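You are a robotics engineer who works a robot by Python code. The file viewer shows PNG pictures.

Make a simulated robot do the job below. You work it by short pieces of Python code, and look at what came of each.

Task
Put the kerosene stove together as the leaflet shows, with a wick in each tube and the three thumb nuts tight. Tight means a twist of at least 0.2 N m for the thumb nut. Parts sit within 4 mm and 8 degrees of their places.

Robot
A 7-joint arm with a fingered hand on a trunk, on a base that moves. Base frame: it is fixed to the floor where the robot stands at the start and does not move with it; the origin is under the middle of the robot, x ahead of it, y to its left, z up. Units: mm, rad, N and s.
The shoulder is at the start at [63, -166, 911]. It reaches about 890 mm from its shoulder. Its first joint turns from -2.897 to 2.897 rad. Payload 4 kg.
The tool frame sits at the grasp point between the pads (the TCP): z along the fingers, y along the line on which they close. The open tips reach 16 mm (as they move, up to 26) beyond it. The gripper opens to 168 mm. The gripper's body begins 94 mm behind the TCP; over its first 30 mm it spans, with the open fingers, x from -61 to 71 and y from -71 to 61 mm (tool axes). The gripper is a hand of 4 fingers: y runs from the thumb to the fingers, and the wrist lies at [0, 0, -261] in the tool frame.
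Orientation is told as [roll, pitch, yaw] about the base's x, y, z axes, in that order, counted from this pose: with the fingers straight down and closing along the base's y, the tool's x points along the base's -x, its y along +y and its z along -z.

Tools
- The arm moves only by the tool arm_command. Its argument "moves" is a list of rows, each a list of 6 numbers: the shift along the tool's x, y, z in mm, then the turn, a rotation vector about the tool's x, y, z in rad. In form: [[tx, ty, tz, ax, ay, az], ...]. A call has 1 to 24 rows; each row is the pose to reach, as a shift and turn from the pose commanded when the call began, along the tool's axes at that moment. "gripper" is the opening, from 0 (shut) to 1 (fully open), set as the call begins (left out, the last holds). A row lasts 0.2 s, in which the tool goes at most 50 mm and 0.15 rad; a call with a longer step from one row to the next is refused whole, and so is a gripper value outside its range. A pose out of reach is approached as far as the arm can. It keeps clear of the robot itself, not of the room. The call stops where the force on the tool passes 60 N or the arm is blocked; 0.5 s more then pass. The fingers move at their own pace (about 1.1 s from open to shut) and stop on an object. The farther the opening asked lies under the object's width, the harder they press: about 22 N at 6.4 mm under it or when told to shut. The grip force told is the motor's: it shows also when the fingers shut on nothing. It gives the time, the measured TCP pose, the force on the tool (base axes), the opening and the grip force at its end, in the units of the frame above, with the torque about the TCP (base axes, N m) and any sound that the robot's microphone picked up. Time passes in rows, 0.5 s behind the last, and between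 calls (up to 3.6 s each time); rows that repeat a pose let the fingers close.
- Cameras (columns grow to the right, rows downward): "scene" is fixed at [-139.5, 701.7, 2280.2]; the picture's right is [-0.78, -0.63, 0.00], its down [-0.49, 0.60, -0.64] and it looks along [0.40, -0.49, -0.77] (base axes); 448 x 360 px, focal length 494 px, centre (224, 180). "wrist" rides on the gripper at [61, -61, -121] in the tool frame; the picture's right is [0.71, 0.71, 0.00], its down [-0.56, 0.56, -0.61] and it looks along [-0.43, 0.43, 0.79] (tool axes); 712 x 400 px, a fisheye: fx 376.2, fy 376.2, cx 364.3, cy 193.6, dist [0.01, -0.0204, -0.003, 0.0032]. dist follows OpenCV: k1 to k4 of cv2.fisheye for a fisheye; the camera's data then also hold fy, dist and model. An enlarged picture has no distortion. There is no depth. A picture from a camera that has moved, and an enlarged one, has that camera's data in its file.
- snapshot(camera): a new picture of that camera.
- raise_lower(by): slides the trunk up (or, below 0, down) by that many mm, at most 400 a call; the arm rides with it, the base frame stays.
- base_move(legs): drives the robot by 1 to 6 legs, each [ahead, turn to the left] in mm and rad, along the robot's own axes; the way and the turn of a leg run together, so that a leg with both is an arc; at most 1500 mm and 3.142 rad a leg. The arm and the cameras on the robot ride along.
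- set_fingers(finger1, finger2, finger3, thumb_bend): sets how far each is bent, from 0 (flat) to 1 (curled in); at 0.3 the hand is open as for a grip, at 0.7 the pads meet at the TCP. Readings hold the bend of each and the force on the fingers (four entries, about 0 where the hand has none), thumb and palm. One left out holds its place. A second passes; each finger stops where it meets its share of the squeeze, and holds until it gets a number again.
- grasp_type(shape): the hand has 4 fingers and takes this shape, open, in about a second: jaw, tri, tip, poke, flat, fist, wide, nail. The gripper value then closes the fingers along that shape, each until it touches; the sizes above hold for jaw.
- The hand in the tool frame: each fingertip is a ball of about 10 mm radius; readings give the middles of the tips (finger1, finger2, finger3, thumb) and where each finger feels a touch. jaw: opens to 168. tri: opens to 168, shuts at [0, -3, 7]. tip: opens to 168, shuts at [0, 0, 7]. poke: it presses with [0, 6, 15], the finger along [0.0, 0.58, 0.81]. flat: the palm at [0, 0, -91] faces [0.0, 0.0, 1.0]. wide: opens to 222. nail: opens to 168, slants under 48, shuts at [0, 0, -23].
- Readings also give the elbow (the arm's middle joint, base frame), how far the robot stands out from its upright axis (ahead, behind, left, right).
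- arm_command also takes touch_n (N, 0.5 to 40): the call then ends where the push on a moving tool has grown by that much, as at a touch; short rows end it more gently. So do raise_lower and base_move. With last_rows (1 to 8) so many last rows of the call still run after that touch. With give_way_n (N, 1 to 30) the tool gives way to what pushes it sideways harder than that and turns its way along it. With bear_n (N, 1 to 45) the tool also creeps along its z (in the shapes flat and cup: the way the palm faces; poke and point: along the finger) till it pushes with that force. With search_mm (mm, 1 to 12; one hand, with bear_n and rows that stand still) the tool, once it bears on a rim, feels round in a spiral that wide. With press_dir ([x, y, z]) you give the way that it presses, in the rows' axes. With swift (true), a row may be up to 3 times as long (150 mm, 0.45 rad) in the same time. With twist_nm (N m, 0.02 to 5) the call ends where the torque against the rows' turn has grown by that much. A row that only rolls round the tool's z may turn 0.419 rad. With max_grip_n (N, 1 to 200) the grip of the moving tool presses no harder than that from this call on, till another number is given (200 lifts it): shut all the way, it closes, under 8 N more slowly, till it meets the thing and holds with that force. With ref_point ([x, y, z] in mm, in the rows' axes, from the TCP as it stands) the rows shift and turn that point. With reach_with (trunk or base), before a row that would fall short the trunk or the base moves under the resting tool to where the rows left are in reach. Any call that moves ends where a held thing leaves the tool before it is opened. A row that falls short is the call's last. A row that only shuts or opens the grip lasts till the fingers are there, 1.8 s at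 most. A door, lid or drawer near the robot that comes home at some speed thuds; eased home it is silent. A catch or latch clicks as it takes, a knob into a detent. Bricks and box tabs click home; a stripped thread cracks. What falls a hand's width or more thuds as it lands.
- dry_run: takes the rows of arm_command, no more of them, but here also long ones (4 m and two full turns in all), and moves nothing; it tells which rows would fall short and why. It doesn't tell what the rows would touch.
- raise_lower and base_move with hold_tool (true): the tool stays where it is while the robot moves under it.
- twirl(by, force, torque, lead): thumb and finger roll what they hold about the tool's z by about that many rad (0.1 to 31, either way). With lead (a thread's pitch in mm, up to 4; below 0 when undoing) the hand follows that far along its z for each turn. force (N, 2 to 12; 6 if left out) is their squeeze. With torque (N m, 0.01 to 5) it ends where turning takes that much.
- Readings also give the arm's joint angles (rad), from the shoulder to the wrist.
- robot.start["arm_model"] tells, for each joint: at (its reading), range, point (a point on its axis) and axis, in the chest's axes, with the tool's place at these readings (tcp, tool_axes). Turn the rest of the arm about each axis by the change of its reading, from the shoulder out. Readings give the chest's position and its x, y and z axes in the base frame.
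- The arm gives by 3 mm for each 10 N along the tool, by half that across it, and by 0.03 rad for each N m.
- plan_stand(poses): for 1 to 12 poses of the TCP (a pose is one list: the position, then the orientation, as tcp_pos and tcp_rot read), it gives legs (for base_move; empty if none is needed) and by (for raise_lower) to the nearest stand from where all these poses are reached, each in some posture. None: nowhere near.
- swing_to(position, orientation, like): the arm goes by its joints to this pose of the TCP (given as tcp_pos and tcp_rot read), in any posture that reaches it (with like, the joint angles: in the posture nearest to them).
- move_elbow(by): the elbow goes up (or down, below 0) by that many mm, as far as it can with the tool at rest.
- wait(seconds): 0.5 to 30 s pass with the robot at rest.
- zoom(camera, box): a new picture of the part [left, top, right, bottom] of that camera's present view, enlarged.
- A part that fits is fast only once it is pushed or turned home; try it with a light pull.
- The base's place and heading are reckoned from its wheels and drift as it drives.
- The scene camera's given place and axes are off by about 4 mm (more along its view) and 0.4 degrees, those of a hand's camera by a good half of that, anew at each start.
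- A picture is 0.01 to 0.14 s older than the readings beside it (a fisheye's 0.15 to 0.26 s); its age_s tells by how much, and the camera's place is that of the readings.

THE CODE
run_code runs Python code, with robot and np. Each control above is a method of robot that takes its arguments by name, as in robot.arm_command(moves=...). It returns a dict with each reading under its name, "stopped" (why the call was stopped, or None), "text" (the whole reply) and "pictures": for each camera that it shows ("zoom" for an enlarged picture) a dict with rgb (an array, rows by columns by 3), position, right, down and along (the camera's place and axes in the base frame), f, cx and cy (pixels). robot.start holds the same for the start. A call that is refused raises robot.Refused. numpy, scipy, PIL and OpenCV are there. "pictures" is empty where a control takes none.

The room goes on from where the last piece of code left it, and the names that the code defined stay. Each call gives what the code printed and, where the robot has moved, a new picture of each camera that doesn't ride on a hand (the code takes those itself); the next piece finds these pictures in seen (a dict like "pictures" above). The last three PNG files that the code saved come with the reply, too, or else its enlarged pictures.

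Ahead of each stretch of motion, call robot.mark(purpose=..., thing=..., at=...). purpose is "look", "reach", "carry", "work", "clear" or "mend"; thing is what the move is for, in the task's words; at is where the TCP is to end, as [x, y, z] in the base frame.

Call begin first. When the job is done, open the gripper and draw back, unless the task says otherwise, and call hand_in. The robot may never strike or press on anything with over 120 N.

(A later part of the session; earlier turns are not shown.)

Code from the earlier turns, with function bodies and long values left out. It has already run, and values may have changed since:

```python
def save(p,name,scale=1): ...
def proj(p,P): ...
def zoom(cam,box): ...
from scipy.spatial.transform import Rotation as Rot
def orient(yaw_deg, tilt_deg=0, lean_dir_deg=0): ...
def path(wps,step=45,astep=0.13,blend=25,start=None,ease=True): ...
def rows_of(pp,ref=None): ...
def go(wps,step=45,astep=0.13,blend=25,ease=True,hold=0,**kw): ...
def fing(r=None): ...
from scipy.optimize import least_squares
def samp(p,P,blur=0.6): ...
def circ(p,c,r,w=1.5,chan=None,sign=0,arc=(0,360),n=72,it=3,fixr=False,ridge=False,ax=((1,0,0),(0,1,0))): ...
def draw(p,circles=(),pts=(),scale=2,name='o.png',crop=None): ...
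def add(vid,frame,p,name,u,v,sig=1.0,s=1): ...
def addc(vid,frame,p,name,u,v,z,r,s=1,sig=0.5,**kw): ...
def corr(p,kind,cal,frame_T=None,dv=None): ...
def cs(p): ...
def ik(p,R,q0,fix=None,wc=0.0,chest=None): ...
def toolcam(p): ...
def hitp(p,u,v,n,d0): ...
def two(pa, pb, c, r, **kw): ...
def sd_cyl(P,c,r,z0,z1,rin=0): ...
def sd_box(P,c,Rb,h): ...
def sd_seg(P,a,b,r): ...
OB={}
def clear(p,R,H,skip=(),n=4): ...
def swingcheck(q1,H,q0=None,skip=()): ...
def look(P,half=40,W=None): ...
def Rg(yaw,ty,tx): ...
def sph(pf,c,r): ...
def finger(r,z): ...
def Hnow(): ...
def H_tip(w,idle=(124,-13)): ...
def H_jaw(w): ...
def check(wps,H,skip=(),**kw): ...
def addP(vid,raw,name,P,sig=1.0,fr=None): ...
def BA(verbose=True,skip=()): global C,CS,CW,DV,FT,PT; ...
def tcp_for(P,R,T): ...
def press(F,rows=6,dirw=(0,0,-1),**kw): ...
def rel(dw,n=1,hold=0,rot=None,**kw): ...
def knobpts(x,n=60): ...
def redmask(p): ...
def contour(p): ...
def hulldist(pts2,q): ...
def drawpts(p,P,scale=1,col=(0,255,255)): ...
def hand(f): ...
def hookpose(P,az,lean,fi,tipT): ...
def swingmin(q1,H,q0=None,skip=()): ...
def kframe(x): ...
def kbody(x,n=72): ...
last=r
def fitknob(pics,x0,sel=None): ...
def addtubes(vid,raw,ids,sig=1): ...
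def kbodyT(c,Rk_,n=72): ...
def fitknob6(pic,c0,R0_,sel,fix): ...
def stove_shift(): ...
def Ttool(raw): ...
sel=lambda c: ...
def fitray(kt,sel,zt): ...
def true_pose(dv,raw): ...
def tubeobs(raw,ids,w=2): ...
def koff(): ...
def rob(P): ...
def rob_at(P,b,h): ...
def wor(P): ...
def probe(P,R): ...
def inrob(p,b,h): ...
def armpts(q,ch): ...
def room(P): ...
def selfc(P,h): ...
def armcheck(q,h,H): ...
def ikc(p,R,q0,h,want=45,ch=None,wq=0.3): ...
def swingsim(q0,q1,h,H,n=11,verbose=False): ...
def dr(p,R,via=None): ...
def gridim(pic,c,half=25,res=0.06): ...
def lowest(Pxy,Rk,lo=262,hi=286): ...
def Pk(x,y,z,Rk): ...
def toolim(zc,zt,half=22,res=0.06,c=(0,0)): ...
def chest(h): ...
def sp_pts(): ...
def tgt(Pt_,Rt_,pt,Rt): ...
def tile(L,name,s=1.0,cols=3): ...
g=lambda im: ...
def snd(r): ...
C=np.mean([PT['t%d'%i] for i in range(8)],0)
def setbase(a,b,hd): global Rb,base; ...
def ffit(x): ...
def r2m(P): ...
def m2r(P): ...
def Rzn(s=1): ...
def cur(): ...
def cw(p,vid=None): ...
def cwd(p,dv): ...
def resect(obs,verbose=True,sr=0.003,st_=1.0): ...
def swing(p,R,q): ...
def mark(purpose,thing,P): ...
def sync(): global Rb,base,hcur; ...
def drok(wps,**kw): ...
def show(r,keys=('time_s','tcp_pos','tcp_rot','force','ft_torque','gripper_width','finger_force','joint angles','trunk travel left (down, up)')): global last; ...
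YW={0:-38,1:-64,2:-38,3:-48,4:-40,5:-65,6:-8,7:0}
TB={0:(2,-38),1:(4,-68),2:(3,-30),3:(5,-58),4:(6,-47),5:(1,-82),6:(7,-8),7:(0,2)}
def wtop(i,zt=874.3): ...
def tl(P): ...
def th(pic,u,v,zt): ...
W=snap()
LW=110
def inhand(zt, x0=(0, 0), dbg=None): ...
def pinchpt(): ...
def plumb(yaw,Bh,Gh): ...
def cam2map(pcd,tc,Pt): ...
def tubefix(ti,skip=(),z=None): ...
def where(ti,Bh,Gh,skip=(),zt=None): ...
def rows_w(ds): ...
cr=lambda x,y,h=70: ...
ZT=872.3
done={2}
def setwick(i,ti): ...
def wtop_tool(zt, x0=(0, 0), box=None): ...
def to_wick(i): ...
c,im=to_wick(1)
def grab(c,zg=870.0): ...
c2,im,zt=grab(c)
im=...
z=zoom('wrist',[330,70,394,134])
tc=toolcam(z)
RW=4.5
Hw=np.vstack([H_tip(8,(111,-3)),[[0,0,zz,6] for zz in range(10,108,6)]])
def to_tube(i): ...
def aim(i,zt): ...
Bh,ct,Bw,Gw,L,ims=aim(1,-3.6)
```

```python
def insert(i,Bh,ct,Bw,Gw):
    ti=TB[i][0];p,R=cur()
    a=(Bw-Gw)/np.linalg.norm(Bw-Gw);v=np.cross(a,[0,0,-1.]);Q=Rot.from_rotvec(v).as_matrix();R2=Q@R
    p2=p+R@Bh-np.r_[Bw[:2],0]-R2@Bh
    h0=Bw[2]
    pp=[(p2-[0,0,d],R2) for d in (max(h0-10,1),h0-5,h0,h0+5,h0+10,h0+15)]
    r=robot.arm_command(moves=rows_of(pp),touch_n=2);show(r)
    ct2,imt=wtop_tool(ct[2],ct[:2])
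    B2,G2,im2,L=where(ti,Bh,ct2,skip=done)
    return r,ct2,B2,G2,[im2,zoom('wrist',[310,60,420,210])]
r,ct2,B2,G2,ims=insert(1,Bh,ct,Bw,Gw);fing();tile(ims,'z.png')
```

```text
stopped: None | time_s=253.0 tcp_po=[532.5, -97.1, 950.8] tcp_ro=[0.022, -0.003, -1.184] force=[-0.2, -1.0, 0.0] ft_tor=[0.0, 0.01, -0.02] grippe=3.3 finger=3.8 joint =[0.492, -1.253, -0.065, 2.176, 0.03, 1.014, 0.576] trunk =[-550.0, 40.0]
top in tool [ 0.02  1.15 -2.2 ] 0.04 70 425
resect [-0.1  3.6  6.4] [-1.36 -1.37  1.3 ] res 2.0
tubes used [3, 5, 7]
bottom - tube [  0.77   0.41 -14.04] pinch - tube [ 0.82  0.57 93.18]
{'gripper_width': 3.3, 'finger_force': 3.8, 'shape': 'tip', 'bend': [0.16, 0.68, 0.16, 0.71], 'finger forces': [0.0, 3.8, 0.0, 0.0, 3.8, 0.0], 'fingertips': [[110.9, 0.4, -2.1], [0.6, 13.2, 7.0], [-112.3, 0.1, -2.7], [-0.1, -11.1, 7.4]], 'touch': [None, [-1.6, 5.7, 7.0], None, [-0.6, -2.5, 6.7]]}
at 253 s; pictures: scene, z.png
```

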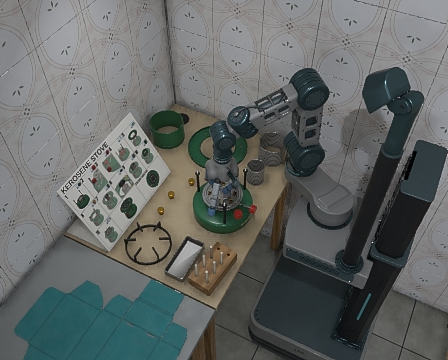

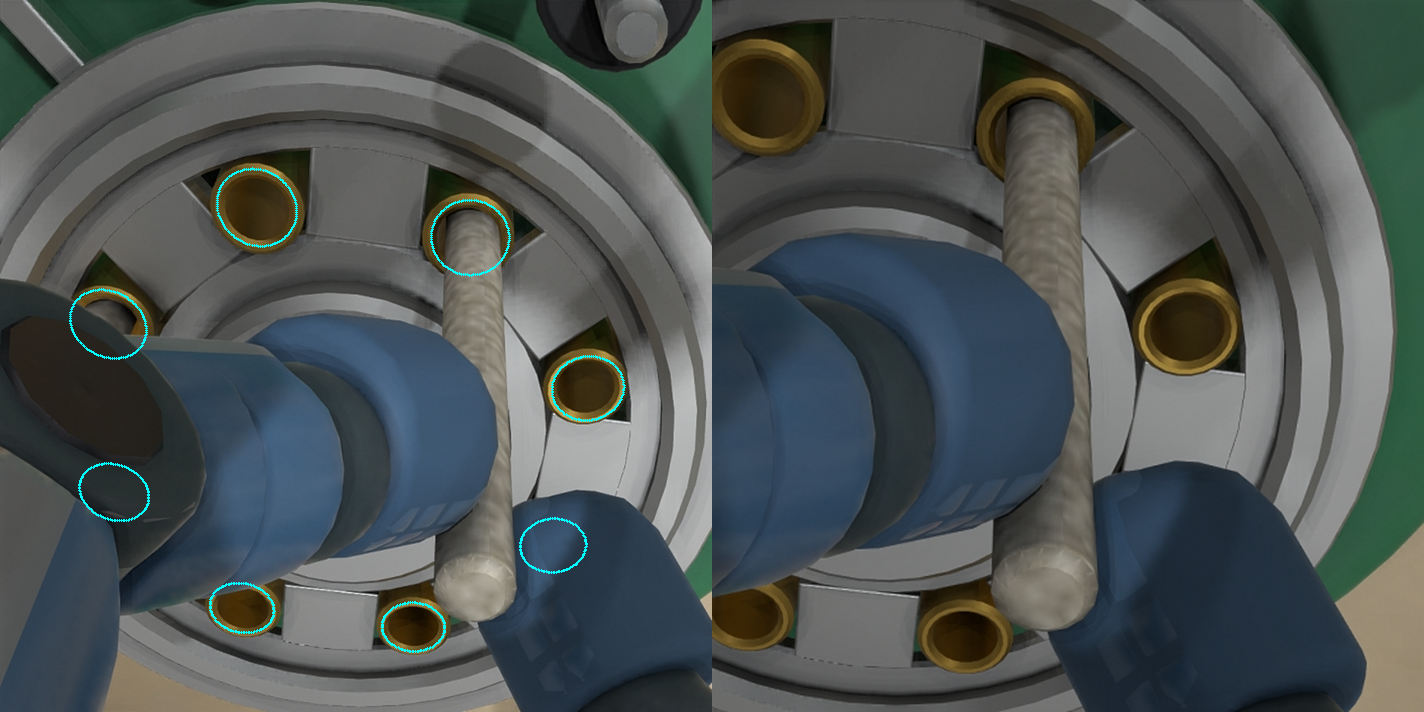

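```python
def lower(i,G2):
    p,R=cur();c=np.array([-G2[0],-G2[1],0]).clip(-2,2)*0.8;dz=p[2]-900
    r=robot.arm_command(moves=rows_w([c+[0,0,-d] for d in np.linspace(dz/10,dz,10)]),touch_n=3);show(r)
    if r['stopped']: raise RuntimeError('touched')
    setwick(i,TB[i][0])
def leave(wps,H,what,thing,**kw):
    # let go, rise, and travel on in one call
    p,R=cur();drok(wps,blend=25);check(wps,H,blend=25)
    mark(what,thing,wps[-1][0])
    rr=[[0.]*6]*2+rows_of(path(wps,blend=25))
    r=robot.arm_command(moves=rr[:24],**kw);show(r)
    if len(rr)>24: r=go(wps[-1:])
    return r
def to_wick(i):
    p,R=cur();Rw=orient(YW[i]);P=PT['w%d'%i][:2]
    wps=[(np.r_[p[:2],992],R),(np.r_[P,985],Rw),(np.r_[P,897],Rw)]
    leave(wps,H_tip(22),'reach','wick',gripper=22/168,max_grip_n=9)
    p,R=cur();c,im=wtop_tool(p[2]-(ZT-1.4),tl(np.r_[P,ZT])[:2]);return c,im
lower(1,G2)
c,im=to_wick(2)
tile([im,zoom('scene',[190,165,265,225])],'z.png')
```

```text
stopped: None | time_s=255.5 tcp_po=[530.6, -96.5, 900.9] tcp_ro=[0.02, -0.009, -1.184] force=[-0.3, -1.0, -0.1] ft_tor=[-0.02, 0.02, 0.02] grippe=3.3 finger=2.7 joint =[0.597, -1.377, 0.094, 2.199, 0.026, 0.834, 0.6] trunk =[-550.0, 40.0]
[('w2', (10.8, [440.0, 67.0, 897.0])), ('in4', (15.8, [533.0, -98.0, 907.0])), ('postC', (27.1, [533.0, -98.0, 931.0]))]
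stopped: None | time_s=258.9 tcp_po=[438.6, 68.2, 897.8] tcp_ro=[0.007, 0.008, -0.658] force=[-0.2, -0.3, 1.0] ft_tor=[-0.01, -0.02, 0.0] grippe=21.3 finger=0.1 joint =[0.208, -1.374, 0.295, 1.939, -0.005, 0.901, 0.483] trunk =[-550.0, 40.0]
top in tool [-2.26  1.44 26.9 ] 0.03 72 439
at 259 s; pictures: scene, z.png
```

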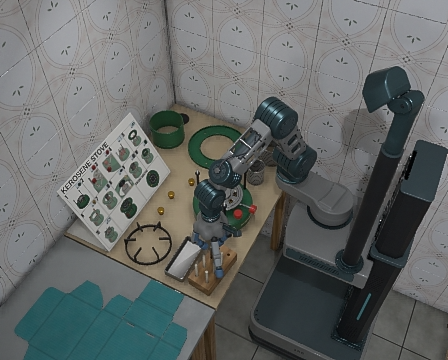

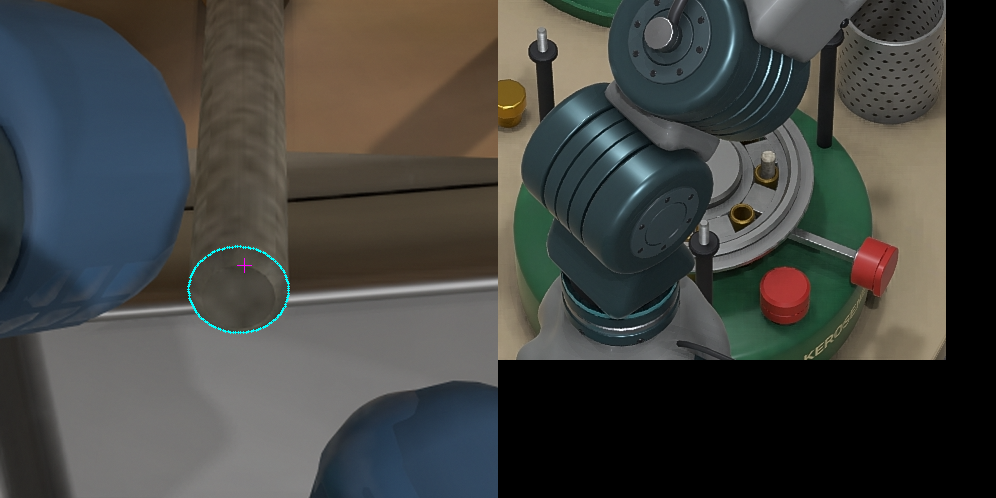

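```python
def ztop(zt):
    # depth of the top from its apparent radius
    c,im=wtop_tool(zt+1.4,pinchpt()[:2]);u=proj(toolcam(W),c);z=zoom('wrist',[u[0]-32,u[1]-32,u[0]+32,u[1]+32])
    cc,rr,e,n=circ(toolcam(z),c,RW,w=0.8,arc=(35,235));d=(4.5-rr)/0.039;print('   radius',round(rr,3),round(e,3),'-> dz',round(d,1))
    return zt+(np.clip(d,-2,2)*0.5 if e<0.04 else 0)
def pick(i,c):
    c2,im,zt=grab(c+[-0.4,0,0])
    t=last.get('touch')
    if not t or t[1] is None or t[3] is None or abs(pinchpt()[0])>3: raise RuntimeError('bad pinch')
    return ztop(zt),im
zt,im=pick(2,c)
to_tube(2)
Bh,ct,Bw,Gw,L,ims=aim(2,zt);tile(ims,'z.png',0.75)
```

```text
stopped: None | time_s=259.8 tcp_po=[441.7, 67.3, 871.0] tcp_ro=[0.007, 0.008, -0.658] force=[-1.1, 0.7, -0.3] ft_tor=[0.02, -0.02, 0.0] grippe=21.3 finger=0.1 joint =[0.215, -1.37, 0.353, 1.967, -0.005, 0.813, 0.473] trunk =[-550.0, 40.0]
top in tool [ 3.49 -0.47  0.1 ] 0.04 72 617
stopped: None | time_s=260.2 tcp_po=[437.8, 68.3, 870.9] tcp_ro=[0.007, 0.008, -0.658] force=[-0.6, 0.3, 0.4] ft_tor=[-0.01, 0.0, 0.0] grippe=21.3 finger=0.1 joint =[0.209, -1.374, 0.353, 1.969, -0.005, 0.813, 0.483] trunk =[-550.0, 40.0]
top in tool [0.32 0.77 0.  ] 0.02 72 669
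stopped: None | time_s=261.6 tcp_po=[438.0, 68.2, 871.3] tcp_ro=[0.007, 0.008, -0.658] force=[0.9, 0.5, 0.0] ft_tor=[0.03, -0.04, -0.04] grippe=1.7 finger=3.4 joint =[0.209, -1.374, 0.351, 1.969, -0.005, 0.813, 0.483] trunk =[-550.0, 40.0]
{'gripper_width': 1.7, 'finger_force': 3.4, 'shape': 'tip', 'bend': [0.1, 0.69, 0.09, 0.69], 'finger forces': [0.0, 4.0, 0.1, 0.0, 3.9, 0.0], 'fingertips': [[118.1, 0.2, -8.1], [0.1, 11.1, 8.2], [-119.5, 0.1, -8.3], [0.3, -12.1, 6.9]], 'touch': [None, [-1.6, 4.6, 8.6], None, [-2.3, -4.0, 6.6]]}
top in tool [-3.17  0.17  0.4 ] 0.03 72 498
   radius 4.579 0.026 -> dz -2.0
[('burner', (3.5, [515.0, -129.0, 981.0])), ('table', (5.2, [441.0, 67.0, 878.0])), ('w4', (23.3, [441.0, 67.0, 902.0])), ('w3', (32.5, [441.0, 64.0, 984.0])), ('postC', (35.9, [446.0, -86.0, 1002.0]))]
stopped: None | time_s=264.5 tcp_po=[512.9, -129.8, 981.2] tcp_ro=[-0.002, -0.001, -0.522] force=[0.0, 0.7, 0.7] ft_tor=[-0.02, 0.02, 0.0] grippe=1.2 finger=2.8 joint =[0.565, -1.319, -0.185, 2.194, 0.007, 1.136, -0.075] trunk =[-550.0, 40.0]
{'gripper_width': 1.2, 'finger_force': 2.8, 'shape': 'tip', 'bend': [0.16, 0.69, 0.15, 0.69], 'finger forces': [0.1, 4.1, 0.1, 0.0, 4.0, 0.1], 'fingertips': [[110.1, -0.6, -2.9], [0.1, 11.1, 8.2], [-111.5, -0.3, -3.0], [0.3, -12.1, 6.9]], 'touch': [None, [-1.9, 4.0, 6.4], None, [-2.1, -5.6, 7.3]]}
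top in tool [-2.21 -0.32 -0.6 ] 0.02 70 761
bottom in hand [ -1.82  -2.23 106.6 ] 0.04 72
resect [-0.1  0.6  0.5] [-1.79  0.2  -1.11] res 0.1
tubes used [3, 5]
bottom - tube [-2.4  -4.56 13.1 ] pinch - tube [ -1.18  -2.63 120.29]
at 264 s; pictures: scene, z.png
```

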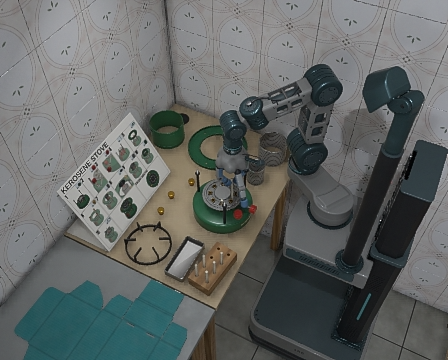

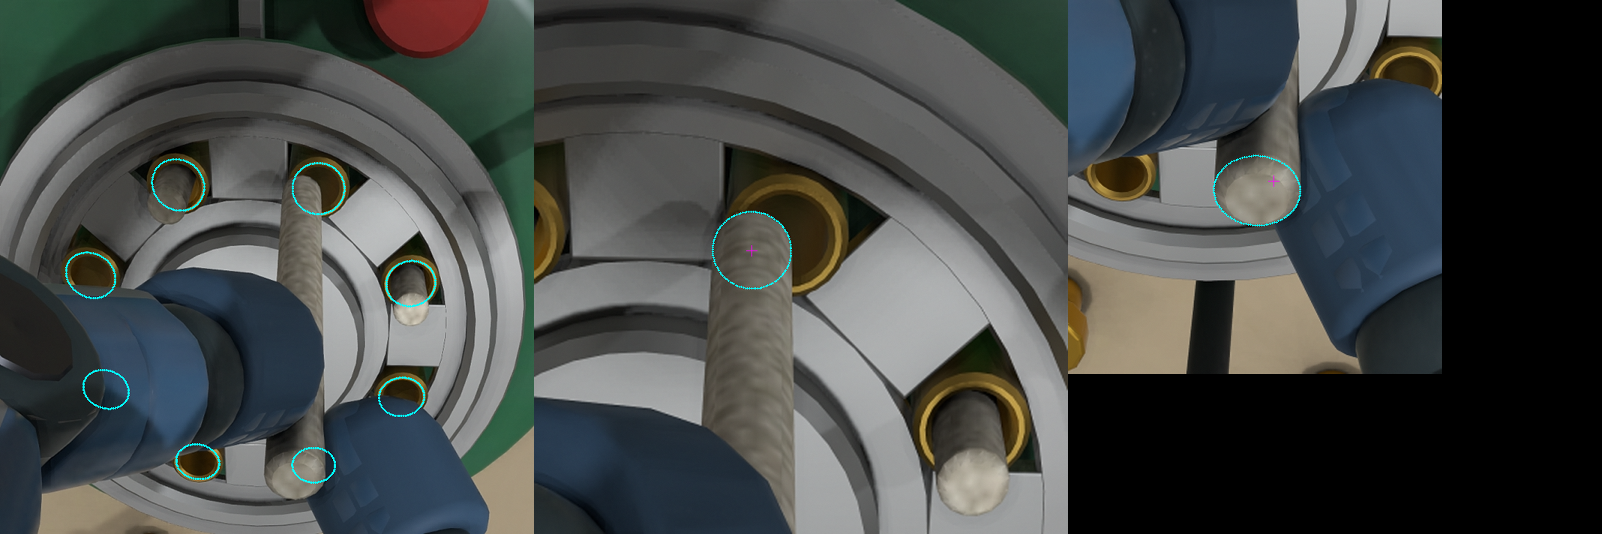

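```python
def closer(i,Bh,ct,Bw,Gw):
    p,R=cur();a=(Bw-Gw)/np.linalg.norm(Bw-Gw);R2=Rot.from_rotvec(np.cross(a,[0,0,-1.])).as_matrix()@R
    p2=p+R@Bh-np.r_[Bw[:2]*0.85,0]-R2@Bh
    r=robot.arm_command(moves=rows_of([(p2-[0,0,(Bw[2]-7)*0.5],R2),(p2-[0,0,Bw[2]-7],R2)]));show(r)
    Bw,Gw,im,L=where(TB[i][0],Bh,ct,skip=done);return Bw,Gw,L
def insert(i,Bh,ct,Bw,Gw):
    ti=TB[i][0];p,R=cur()
    a=(Bw-Gw)/np.linalg.norm(Bw-Gw);v=np.cross(a,[0,0,-1.]);v=v*(np.linalg.norm(v)>0.008);R2=Rot.from_rotvec(v).as_matrix()@R
    p2=p+R@Bh-np.r_[Bw[:2]*0.85,0]-R2@Bh;h0=Bw[2]
    pp=[(p2-[0,0,d],R2) for d in np.arange(h0+15,0.5,-5)[::-1]]
    r=robot.arm_command(moves=rows_of(pp),touch_n=2);show(r)
    ct2,imt=wtop_tool(ct[2],ct[:2])
    B2,G2,im2,L=where(ti,Bh,ct2,skip=done)
    ims=[im2,zoom('wrist',[310,60,420,210])]
    ok=not r['stopped'] and np.linalg.norm(ct2-ct)<1.2 and np.linalg.norm(G2[:2])<3.5
    return ok,G2,ims
def to_wick(i):
    p,R=cur();Rw=orient(YW[i]);P=PT['w%d'%i][:2]-(Rw@[1.3,0.4,0])[:2]
    wps=[(np.r_[p[:2],992],R),(np.r_[P,985],Rw),(np.r_[P,900],Rw)]
    drok(wps,blend=25);check(wps+[(np.r_[P,870],Rw)],H_tip(22),blend=25,skip=('w%d'%i,));mark('reach','wick',np.r_[P,870])
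    rr=[[0.]*6]*2+rows_of(path(wps,blend=25)+[(np.r_[P,zz],Rw) for zz in(888,878,870)])
    r=robot.arm_command(moves=rr,gripper=22/168,max_grip_n=9);show(r)
    p,R=cur();c,im=wtop_tool(p[2]-(ZT-1.4));return c,im
def pinch(c):
    if abs(c[0]-1.3)>1.3 or abs(c[1]-0.4)>2.5:
        r=robot.arm_command(moves=[[float(c[0]-1.3),float(c[1]-0.4),0,0,0,0]]);show(r)
        c,im=wtop_tool(cur()[0][2]-(ZT-1.4))
        if abs(c[0]-1.3)>2: raise RuntimeError('off centre')
    r=rel([0,0,0],gripper=0.0,max_grip_n=3);fing()
    t=last.get('touch')
    if not t or t[1] is None or t[3] is None or abs(pinchpt()[0])>3: raise RuntimeError('bad pinch')
    return ztop(cur()[0][2]-ZT)
Bw,Gw,L=closer(2,Bh,ct,Bw,Gw)
if np.linalg.norm(Bw[:2])<3:
    ok,G2,ims=insert(2,Bh,ct,Bw,Gw);print(ok)
    if ok:
        lower(2,G2);c,im=to_wick(3);ims.append(im)
    tile(ims,'z.png',0.75)
```

```text
stopped: None | time_s=265.2 tcp_po=[511.6, -126.2, 974.7] tcp_ro=[0.016, -0.003, -0.522] force=[0.1, 0.5, -0.5] ft_tor=[-0.01, -0.01, 0.01] grippe=1.2 finger=2.6 joint =[0.569, -1.323, -0.183, 2.217, 0.0, 1.093, -0.068] trunk =[-550.0, 40.0]
resect [0.1 0.  0.8] [-0.71  0.34  0.93] res 0.3
tubes used [3, 5]
bottom - tube [-0.72  0.62  7.43] pinch - tube [ -0.53   0.57 114.65]
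stopped: None | time_s=266.8 tcp_po=[512.4, -126.5, 953.4] tcp_ro=[0.016, -0.003, -0.522] force=[-0.1, 0.1, -0.3] ft_tor=[-0.02, 0.04, 0.0] grippe=1.2 finger=3.0 joint =[0.571, -1.321, -0.15, 2.265, 0.0, 1.011, -0.072] trunk =[-550.0, 40.0]
top in tool [-2.25 -0.3  -0.6 ] 0.02 72 1031
resect [0.3 0.2 0.2] [-0.59  1.42 -0.46] res 0.0
tubes used [7]
bottom - tube [ -0.09   0.98 -15.58] pinch - tube [ 0.19  0.9  91.64]
True
stopped: None | time_s=269.4 tcp_po=[513.3, -127.0, 896.8] tcp_ro=[0.016, -0.003, -0.522] force=[0.5, 0.7, 0.4] ft_tor=[-0.02, 0.0, 0.01] grippe=1.2 finger=3.2 joint =[0.562, -1.312, -0.038, 2.365, 0.0, 0.799, -0.072] trunk =[-550.0, 40.0]
[('in4', (8.5, [516.0, -128.0, 903.0])), ('w4', (12.4, [399.0, 62.0, 870.0])), ('postC', (12.7, [399.0, 62.0, 899.0]))]
stopped: None | time_s=273.5 tcp_po=[395.6, 65.7, 872.1] tcp_ro=[0.002, -0.002, -0.837] force=[0.3, -0.5, 0.2] ft_tor=[-0.01, -0.02, -0.01] grippe=22.7 finger=0.1 joint =[0.195, -1.485, 0.321, 2.005, 0.005, 0.815, 0.78] trunk =[-550.0, 40.0]
top in tool [-0.2   1.05  1.2 ] 0.05 72 169
at 274 s; pictures: scene, z.png
```

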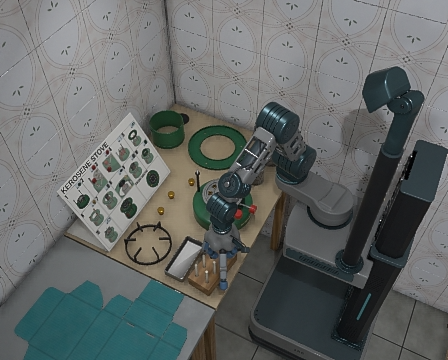

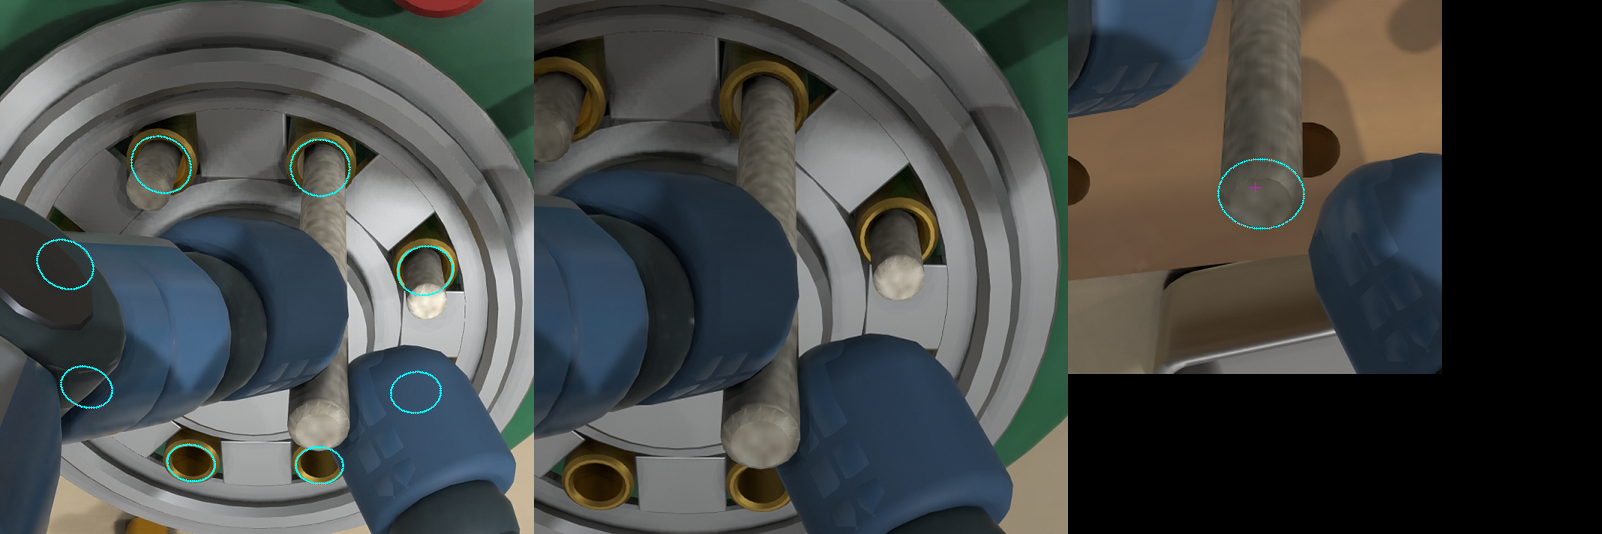

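```python
def ringpts(pd,c,w=1.4):
    a=np.linspace(0,2*np.pi,72,endpoint=False);d=np.stack([np.cos(a),np.sin(a),0*a],1);t=np.linspace(-w,w,29)
    v,ok=samp(pd,c+d[:,None,:]*(6.35+t)[None,:,None],blur=0.9)
    b=v@np.array([1,1,-2.]);sat=b/(v.sum(-1)+20);j=b.argmax(1);ii=np.arange(72)
    gw=np.maximum(b-(0.75*b.max(1,keepdims=True)+0.25*b.min(1,keepdims=True)),0)*(np.abs(np.arange(29)[None]-j[:,None])<=7)
    rr=6.35+(gw*t).sum(1)/np.maximum(gw.sum(1),1e-9)
    m=ok.all(1)&(j>2)&(j<26)&(sat[ii,j]>0.5)&(b[ii,j]-b[:,0]>0.12*b[ii,j])&(b[ii,j]-b[:,-1]>0.12*b[ii,j])
    return proj(pd,c+d[m]*rr[m,None])
def tubefix(ti,skip=(),z=None):
    if z is None: z=look(C*0.7+PT['t%d'%ti]*0.3,92)
    pc=cw(z);samp(pc,C[None],blur=0.9);z['_g0.9']=pc['_g0.9']
    a=np.linspace(0,2*np.pi,24,endpoint=False);ring=6.35*np.stack([np.cos(a),np.sin(a),0*a],1)
    g=np.arange(-7,7.1,0.5);off=np.stack(np.meshgrid(g,g),-1).reshape(-1,2);off=np.c_[off,np.zeros(len(off))]
    P=np.concatenate([PT['t%d'%i]+ring for i in range(8)])
    v,ok=samp(pc,P[None]+off[:,None],blur=0.9);o=off[(np.clip(v@np.array([1,1,-2.]),0,200)*ok).mean(1).argmax()]
    dv=np.r_[0,0,0,-o];lite={k:v for k,v in z.items() if k!='rgb' and k[0]!='_'}
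    for it in range(3):
        pd=cwd(z,dv);U=[ringpts(pd,PT['t%d'%i]) for i in range(8)]
        uv=np.vstack(U);cen=np.vstack([np.tile(PT['t%d'%i],(len(U[i]),1)) for i in range(8)])
        def f(x):
            q=cwd(lite,x);D=((uv[:,0]-q['cx'])/q['f'])[:,None]*q['right']+((uv[:,1]-q['cy'])/q['f'])[:,None]*q['down']+q['along']
            X=q['position']+D*((cen[:,2]-q['position'][2])/D[:,2])[:,None]
            return np.r_[(np.linalg.norm((X-cen)[:,:2],axis=1)-6.35)/0.25,x[:3]/0.002*3,x[3:]/np.array([4,4,1.5])*3]
        s=least_squares(f,dv,x_scale=[.002]*3+[1]*3,loss='soft_l1',f_scale=1);dv=s.x
    n=[len(u) for u in U];print('rims',n,'dv',(dv[:3]*1000).round(1),dv[3:].round(2),'mad',round(np.median(np.abs(s.fun[:-6]))*0.25,2))
    if sum(n)<60: raise RuntimeError('too few rim points')
    return z,dv,n
z,dv,n=tubefix(3,z=[v for v in [z]][0]) if False else (None,None,None)
zt=pinch(c)
to_tube(3)
Bh,ct,Bw,Gw,L,ims=aim(3,zt);tile(ims,'z.png',0.75)
```

```text
stopped: None | time_s=274.1 tcp_po=[397.1, 63.2, 872.7] tcp_ro=[0.002, 0.0, -0.837] force=[-0.1, 0.7, -0.7] ft_tor=[0.0, -0.01, -0.01] grippe=22.7 finger=0.0 joint =[0.199, -1.484, 0.321, 2.007, 0.005, 0.815, 0.773] trunk =[-550.0, 40.0]
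top in tool [-1.07  2.17  1.8 ] 0.04 72 199
Traceback (most recent call last):
  File "code186", line 30, in <module>
    zt=pinch(c)
  File "code185", line 29, in pinch
    if abs(c[0]-1.3)>2: raise RuntimeError('off centre')
                        ^^^^^^^^^^^^^^^^^^^^^^^^^^^^^^^^
RuntimeError: off centre
at 274 s; pictures: scene, 1060_zoom.png
```

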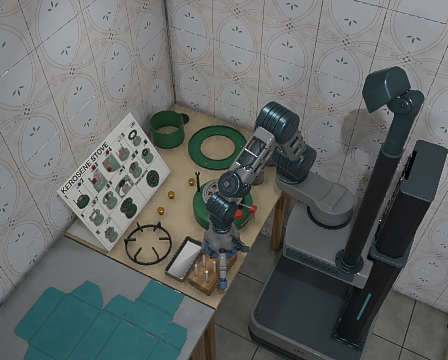

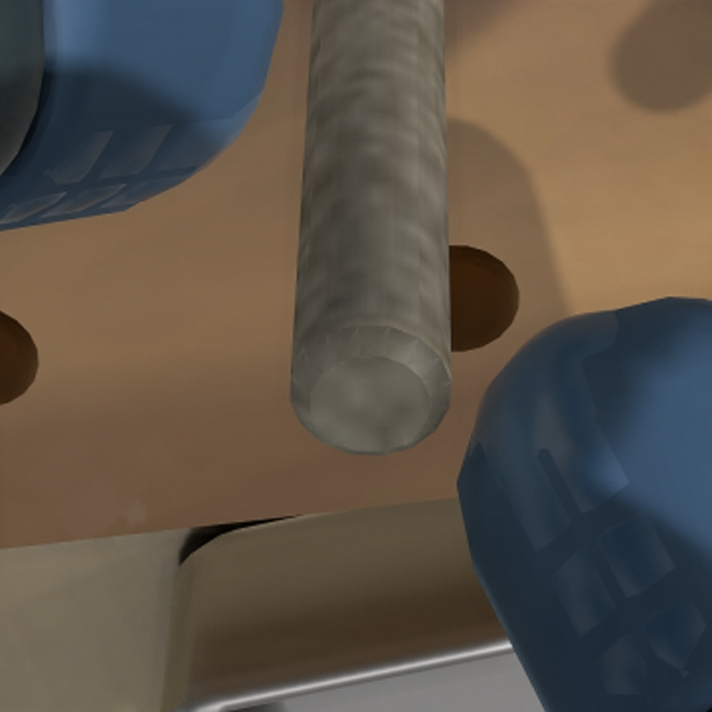

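```python
def wtop3(zt,x0=(0,0)):
    c,im=wtop_tool(zt,x0);u=proj(toolcam(W),c);z=zoom('wrist',[u[0]-32,u[1]-32,u[0]+32,u[1]+32]);tc=toolcam(z)
    cc,rr,e,n=circ(tc,c,RW,w=0.8,arc=(25,245),n=110);d=(4.5-rr)/0.039;k=0.5 if e<0.05 else 0
    v=cc-tc['position'];c3=cc+v/v[2]*np.clip(d,-4,4)*k;print('   radius',round(rr,3),round(e,3),'dz',round(d,1),'->',c3.round(2))
    return c3,draw(tc,circles=[(cc,rr)],pts=[[0,0,zt]],scale=0.7,name=None)
c,im=wtop3(1.5);tile([im],'z.png')
```

```text
top in tool [-0.89  2.    1.5 ] 0.04 72 184
   radius 4.496 0.031 dz 0.1 -> [-0.95  2.06  1.55]
at 274 s; pictures: z.png
```

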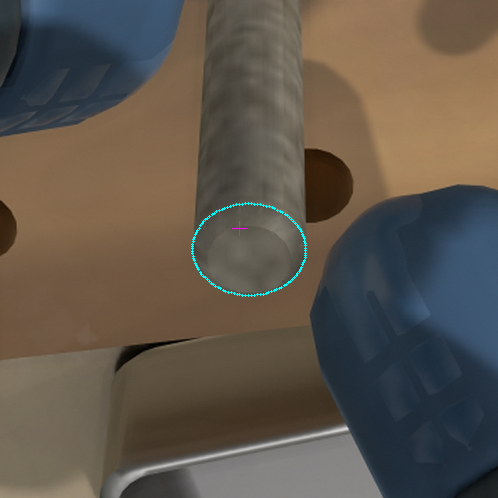

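```python
def pinch(c,zg=-1.0):
    if abs(c[0]-1.2)>1.3 or abs(c[1]-0.4)>2.5 or c[2]>1.5:
        d=[float(c[0]-1.2),float(c[1]-0.4),float(max(c[2]-zg,0)),0,0,0]
        r=robot.arm_command(moves=[d,d]);show(r)
        c,im=wtop3(c[2]-d[2])
        if abs(c[0]-1.2)>2: raise RuntimeError('off centre')
    r=rel([0,0,0],gripper=0.0,max_grip_n=3);fing()
    t=last.get('touch')
    if not t or t[1] is None or t[3] is None or abs(pinchpt()[0])>3: raise RuntimeError('bad pinch')
    c,im=wtop3(c[2],pinchpt()[:2]);return c[2]-1.4
def to_tube(i,zt):
    ti,yw=TB[i];p,R=cur();Rt_=orient(yw);T=PT['t%d'%ti]-Rt_@np.r_[pinchpt()[:2]*[1,0.5],0];OB.pop('w%d'%i,None)
    vias={2:[(432,-60),(470,-145)],3:[(435,-70),(468,-120)],1:[(432,-60),(475,-150)]}.get(ti,[(520,-5)] if ti!=4 else [(500,0),(538,-45)])
    zh=862.3+LW+zt+9
    wps=[(np.r_[p[:2],992],R)]+[(np.r_[v,1002],Rt_ if k==len(vias)-1 else Rot.from_rotvec(0.6*Rot.from_matrix(Rt_@R.T).as_rotvec()).as_matrix()@R) for k,v in enumerate(vias)]+[(np.r_[T[:2],1004],Rt_),(np.r_[T[:2],zh+4],Rt_)]
    drok(wps,blend=18);check(wps,Hw,blend=18,skip=('block','table','burner'))
    mark('carry','wick',np.r_[T[:2],900])
    pp=[(p+[0,0,8],R)]+path(wps,step=42,blend=18)+[(np.r_[T[:2],zh+d],Rt_) for d in (0.7,0)]
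    r=robot.arm_command(moves=rows_of(pp));show(r);fing()
    if r['stopped'] or not r.get('touch'): raise RuntimeError('lost?')
zt=pinch(c)
to_tube(3,zt)
Bh,ct,Bw,Gw,L,ims=aim(3,zt);tile(ims,'z.png',0.75)
```

```text
stopped: None | time_s=274.5 tcp_po=[401.0, 65.2, 870.1] tcp_ro=[0.002, -0.002, -0.837] force=[-0.6, 0.3, 0.4] ft_tor=[0.02, 0.01, -0.01] grippe=22.7 finger=0.0 joint =[0.201, -1.477, 0.328, 2.005, 0.005, 0.808, 0.766] trunk =[-550.0, 40.0]
top in tool [ 1.88 -0.44 -1.  ] 0.06 72 149
   radius 4.439 0.029 dz 1.6 -> [ 1.36  0.05 -0.22]
stopped: None | time_s=275.9 tcp_po=[400.8, 65.3, 869.7] tcp_ro=[0.004, -0.002, -0.837] force=[-0.2, 0.4, 1.2] ft_tor=[0.03, -0.03, 0.0] grippe=4.1 finger=2.7 joint =[0.201, -1.478, 0.328, 2.005, 0.005, 0.808, 0.766] trunk =[-550.0, 40.0]
{'gripper_width': 4.1, 'finger_force': 2.7, 'shape': 'tip', 'bend': [0.11, 0.69, 0.09, 0.69], 'finger forces': [0.0, 3.8, 0.1, 0.0, 3.9, 0.1], 'fingertips': [[117.8, 0.0, -7.9], [-1.1, 11.4, 7.0], [-119.4, -0.2, -7.2], [-0.1, -12.3, 7.5]], 'touch': [None, [-0.6, 5.0, 7.0], None, [-0.1, -3.6, 6.9]]}
top in tool [ 1.73  0.77 -0.22] 0.03 72 300
   radius 4.536 0.029 dz -0.9 -> [ 2.    0.51 -0.68]
[('bowl', (13.2, [566.0, -91.0, 983.0])), ('w4', (17.7, [404.0, 64.0, 876.0])), ('w5', (21.8, [404.0, 64.0, 888.0])), ('postC', (23.7, [404.0, 64.0, 911.0])), ('in4', (26.5, [564.0, -87.0, 999.0]))]
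stopped: None | time_s=279.0 tcp_po=[564.1, -90.7, 978.4] tcp_ro=[0.002, 0.003, -1.006] force=[0.0, 0.7, 0.2] ft_tor=[-0.04, 0.01, 0.0] grippe=4.3 finger=3.0 joint =[0.527, -1.197, 0.014, 1.991, -0.005, 1.134, 0.337] trunk =[-550.0, 40.0]
{'gripper_width': 4.3, 'finger_force': 3.0, 'shape': 'tip', 'bend': [0.15, 0.69, 0.16, 0.69], 'finger forces': [0.0, 3.7, 0.1, 0.1, 3.5, 0.0], 'fingertips': [[112.6, -0.4, -3.7], [-1.1, 11.4, 7.0], [-112.4, -0.2, -3.1], [-0.1, -12.3, 7.5]], 'touch': [None, [0.8, 4.2, 6.9], None, [-0.6, -4.1, 6.6]]}
top in tool [ 2.17  0.43 -0.68] 0.02 72 573
bottom in hand [  2.48  -2.51 106.52] 0.02 72
rims [0, 0, 9, 8, 0, 1, 0, 0] dv [-0.1  0.  -0. ] [-1.11 -0.3   1.81] mad 0.17
Traceback (most recent call last):
  File "code188", line 24, in <module>
    Bh,ct,Bw,Gw,L,ims=aim(3,zt);tile(ims,'z.png',0.75)
                      ~~~^^^^^^
  File "code181", line 17, in aim
    Bw,Gw,im2,L=where(ti,Bh,ct,skip=done)
                ~~~~~^^^^^^^^^^^^^^^^^^^^
  File "code174", line 3, in where
    z,dv,L=tubefix(ti,skip);pcd=cwd(z,dv);tc=toolcam(z)
           ~~~~~~~^^^^^^^^^
  File "code186", line 27, in tubefix
    if sum(n)<60: raise RuntimeError('too few rim points')
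                  ^^^^^^^^^^^^^^^^^^^^^^^^^^^^^^^^^^^^^^^^
RuntimeError: too few rim points
at 279 s; pictures: scene, 1072_zoom.png, 1073_zoom.png, 1075_zoom.png
```

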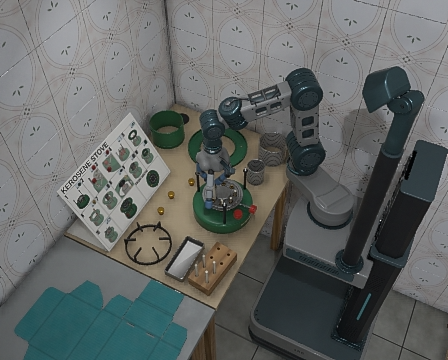

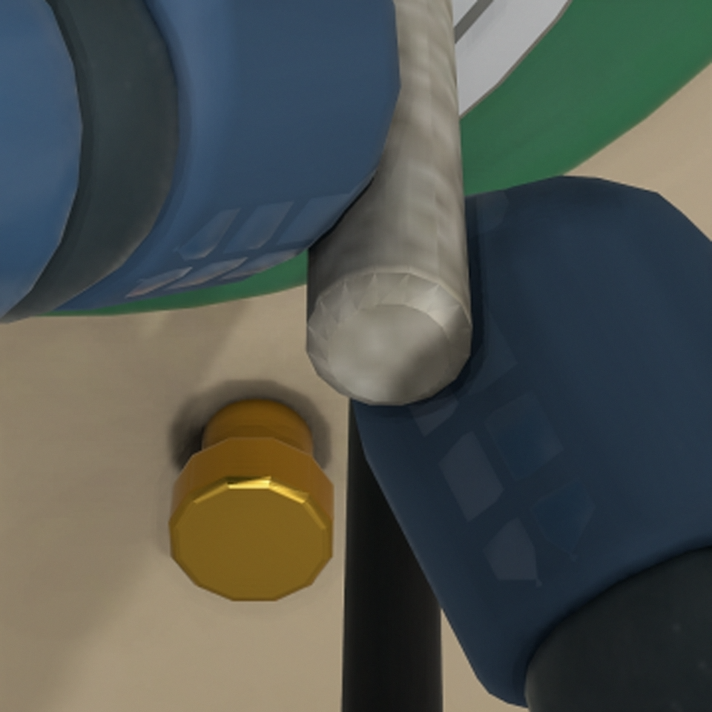

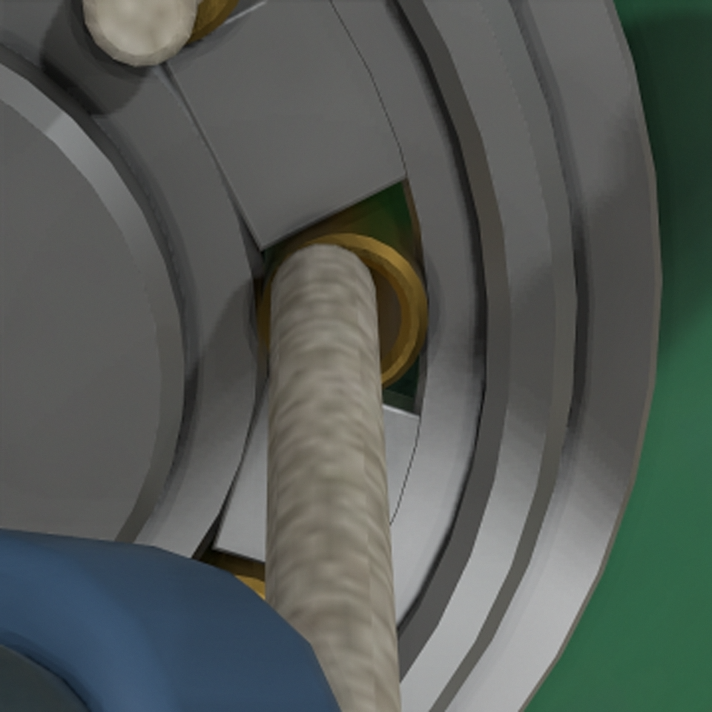

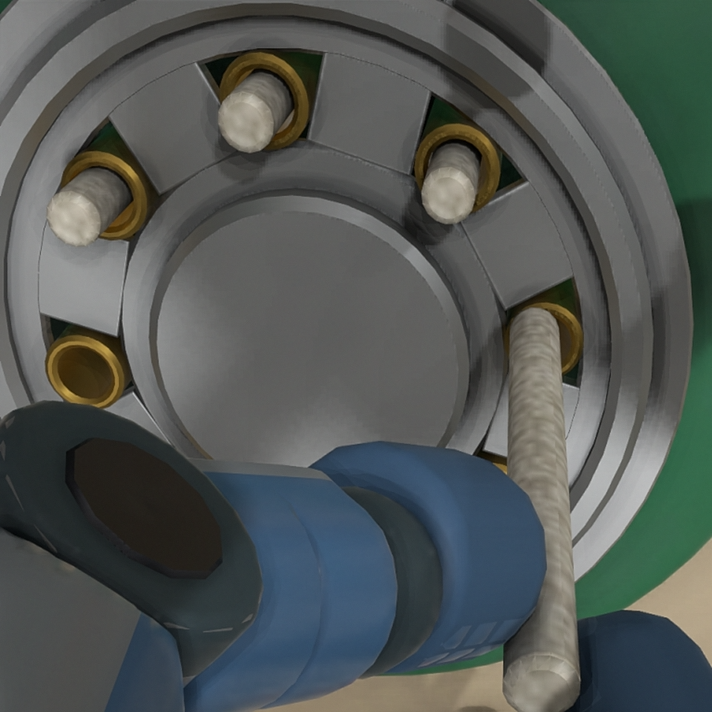

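```python
z=look(C*0.7+PT['t5']*0.3,92);pc=cw(z)
c,rr,e,n=circ(pc,PT['t1'],6.35,w=3.5,chan=(1,1,-1.5),ridge=True,it=4);print(c-PT['t1'],rr,e)
t=np.linspace(-2,2,11)
for a in (0,90,180,270):
    d=np.array([np.cos(np.radians(a)),np.sin(np.radians(a)),0]);v,ok=samp(pc,c+d*(6.35+t)[:,None],blur=0.9);print(a,(v@[1,1,-2.]).round(0),(v@[1,1,-2.]/(v.sum(1)+20)).round(2)[5],v[5].round(0))
a=np.linspace(0,2*np.pi,24,endpoint=False);ring=6.35*np.stack([np.cos(a),np.sin(a),0*a],1)
g=np.arange(-7,7.1,0.5);off=np.stack(np.meshgrid(g,g),-1).reshape(-1,2);off=np.c_[off,np.zeros(len(off))]
P=np.concatenate([PT['t%d'%i]+ring for i in range(8)])
v,ok=samp(pc,P[None]+off[:,None],blur=0.9);print(off[(np.clip(v@np.array([1,1,-2.]),0,200)*ok).mean(1).argmax()])
```

```text
[ 1.35 -0.1   0.  ] 6.343253814846274 0.04248051139752507
0 [ 66.  73.  88.  97. 112. 127.  97.  40.   7.  -3.  -6.] 0.41 [130. 106.  54.]
90 [ 55.  56.  62.  86. 124. 140. 124. 109.  97.  70.  51.] 0.43 [138. 112.  55.]
180 [ 74.  76.  82.  95. 124. 142. 115.  91.  73.  40.  23.] 0.43 [140. 114.  56.]
270 [ 76.  91. 111. 119. 127. 135. 112.  55.  12.   0.  -1.] 0.44 [130. 104.  49.]
[1.  0.5 0. ]
at 279 s; pictures: 1078_zoom.png
```

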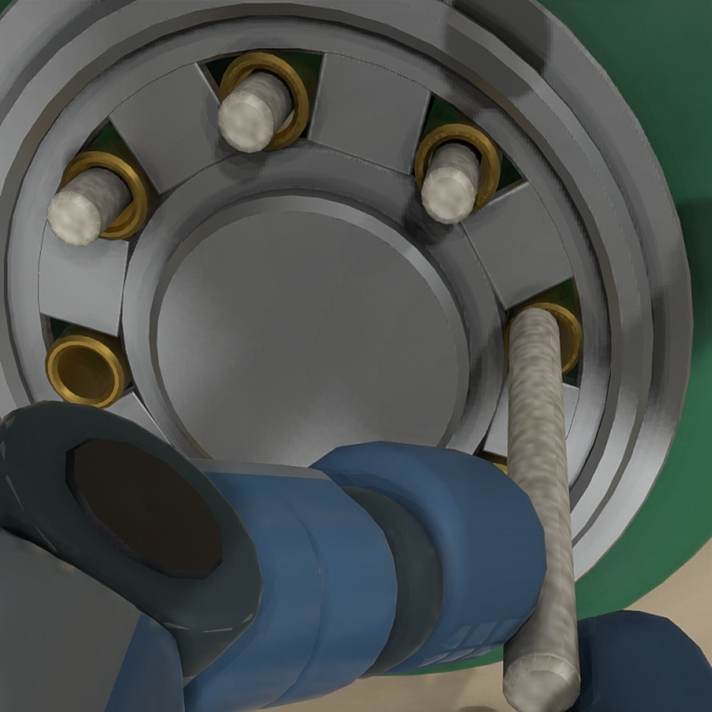

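```python
def ringpts(pd,c,w=1.4):
    a=np.linspace(0,2*np.pi,72,endpoint=False);d=np.stack([np.cos(a),np.sin(a),0*a],1);t=np.linspace(-w,w,29)
    v,ok=samp(pd,c+d[:,None,:]*(6.35+t)[None,:,None],blur=0.9)
    b=v@np.array([1,1,-1.5]);sat=(v@np.array([1,1,-2.]))/(v.sum(-1)+20);j=b.argmax(1);ii=np.arange(72)
    gw=np.maximum(b-(0.75*b.max(1,keepdims=True)+0.25*b.min(1,keepdims=True)),0)*(np.abs(np.arange(29)[None]-j[:,None])<=7)
    rr=6.35+(gw*t).sum(1)/np.maximum(gw.sum(1),1e-9)
    m=ok.all(1)&(j>2)&(j<26)&(sat[ii,j]>0.3)&(b[ii,j]-b[:,0]>0.12*b[ii,j])&(b[ii,j]-b[:,-1]>0.12*b[ii,j])
    return proj(pd,c+d[m]*rr[m,None])
def to_wick(i):
    p,R=cur();Rw=orient(YW[i]);P=PT['w%d'%i][:2]-(Rw@[1.0,0.4,0])[:2]
    wps=[(np.r_[p[:2],992],R),(np.r_[P,985],Rw),(np.r_[P,895],Rw)]
    drok(wps,blend=25);check(wps+[(np.r_[P,870],Rw)],H_tip(22),blend=25,skip=('w%d'%i,));mark('reach','wick',np.r_[P,870])
    rr=[[0.]*6]*2+rows_of(path(wps,blend=25)+[(np.r_[P,zz],Rw) for zz in(882,873,869.6,869)])
    r=robot.arm_command(moves=rr,gripper=22/168,max_grip_n=9);show(r)
    p,R=cur();c,im=wtop3(p[2]-(ZT-1.4));return c,im
def finish(i,Bh,ct,Bw,Gw,nxt=True):
    ims=[]
    if np.linalg.norm(Bw[:2])>3: Bw,Gw,L=closer(i,Bh,ct,Bw,Gw)
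    if np.linalg.norm(Bw[:2])>3: raise RuntimeError('still off')
    ok,G2,ims=insert(i,Bh,ct,Bw,Gw);print('inserted',ok);c=None
    if ok:
        lower(i,G2)
        if nxt: c,im=to_wick(i+1);ims.append(im)
    tile(ims,'z.png',0.75);return c
def closer(i,Bh,ct,Bw,Gw):
    p,R=cur();a=(Bw-Gw)/np.linalg.norm(Bw-Gw);R2=Rot.from_rotvec(np.cross(a,[0,0,-1.])).as_matrix()@R
    p2=p+R@Bh-np.r_[Bw[:2]*0.9,0]-R2@Bh
    r=robot.arm_command(moves=rows_of([(p2-[0,0,(Bw[2]-7)*0.8],R2),(p2-[0,0,Bw[2]-7],R2)]));show(r)
    Bw,Gw,im,L=where(TB[i][0],Bh,ct,skip=done);return Bw,Gw,L
Bh,ct,Bw,Gw,L,ims=aim(3,zt);tile(ims,'a.png',0.75)
c=finish(3,Bh,ct,Bw,Gw)
```

```text
top in tool [ 2.17  0.43 -0.68] 0.02 72 572
bottom in hand [  2.48  -2.51 106.52] 0.02 72
rims [0, 72, 40, 46, 50, 35, 4, 0] dv [10.4  0.1 -0. ] [-1.06 -2.82  1.14] mad 0.22
bottom - tube [-6.07 -1.01 11.63] pinch - tube [ -3.33  -0.95 118.83]
stopped: None | time_s=279.8 tcp_po=[566.4, -91.3, 973.0] tcp_ro=[0.021, -0.013, -1.006] force=[-0.8, 0.8, -0.3] ft_tor=[0.0, 0.06, -0.05] grippe=4.3 finger=3.0 joint =[0.522, -1.215, 0.014, 2.011, 0.042, 1.101, 0.318] trunk =[-550.0, 40.0]
rims [0, 72, 46, 48, 50, 49, 17, 0] dv [ 2.3  1.5 -0.1] [-0.91 -0.54  0.65] mad 0.21
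bottom - tube [-0.18 -0.37  6.04] pinch - tube [ -0.06   0.6  113.28]
stopped: None | time_s=281.4 tcp_po=[566.5, -90.5, 953.2] tcp_ro=[0.03, -0.003, -1.005] force=[-0.4, 0.1, 0.0] ft_tor=[0.03, -0.03, 0.02] grippe=4.3 finger=2.5 joint =[0.534, -1.216, 0.038, 2.059, 0.023, 1.018, 0.325] trunk =[-550.0, 40.0]
top in tool [ 2.27  0.4  -0.68] 0.03 72 673
rims [0, 41, 41, 46, 50, 42, 0, 0] dv [15.6  0.2 -1.1] [-2.68 -3.84  2.36] mad 0.21
bottom - tube [ -0.6    0.03 -13.26] pinch - tube [-1.05 -1.66 93.97]
inserted True
stopped: None | time_s=284.0 tcp_po=[567.4, -91.6, 901.6] tcp_ro=[0.03, -0.003, -1.005] force=[0.7, -1.4, 0.5] ft_tor=[0.0, -0.01, 0.0] grippe=4.4 finger=3.4 joint =[0.532, -1.216, 0.141, 2.142, 0.019, 0.834, 0.33] trunk =[-550.0, 40.0]
[('w5', (14.6, [437.0, 108.0, 875.0])), ('in4', (15.2, [570.0, -93.0, 908.0])), ('postC', (35.7, [532.0, -36.0, 990.0]))]
stopped: None | time_s=288.2 tcp_po=[433.3, 111.5, 868.2] tcp_ro=[-0.006, 0.001, -0.698] force=[-0.7, 0.0, 0.7] ft_tor=[0.0, -0.01, -0.04] grippe=21.5 finger=0.1 joint =[0.129, -1.316, 0.452, 1.812, -0.007, 0.883, 0.546] trunk =[-550.0, 40.0]
top in tool [-3.53  1.53 -2.7 ] 0.02 72 867
   radius 4.55 0.024 dz -1.3 -> [-3.11  1.14 -3.34]
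at 288 s; pictures: scene, a.png, z.png
```

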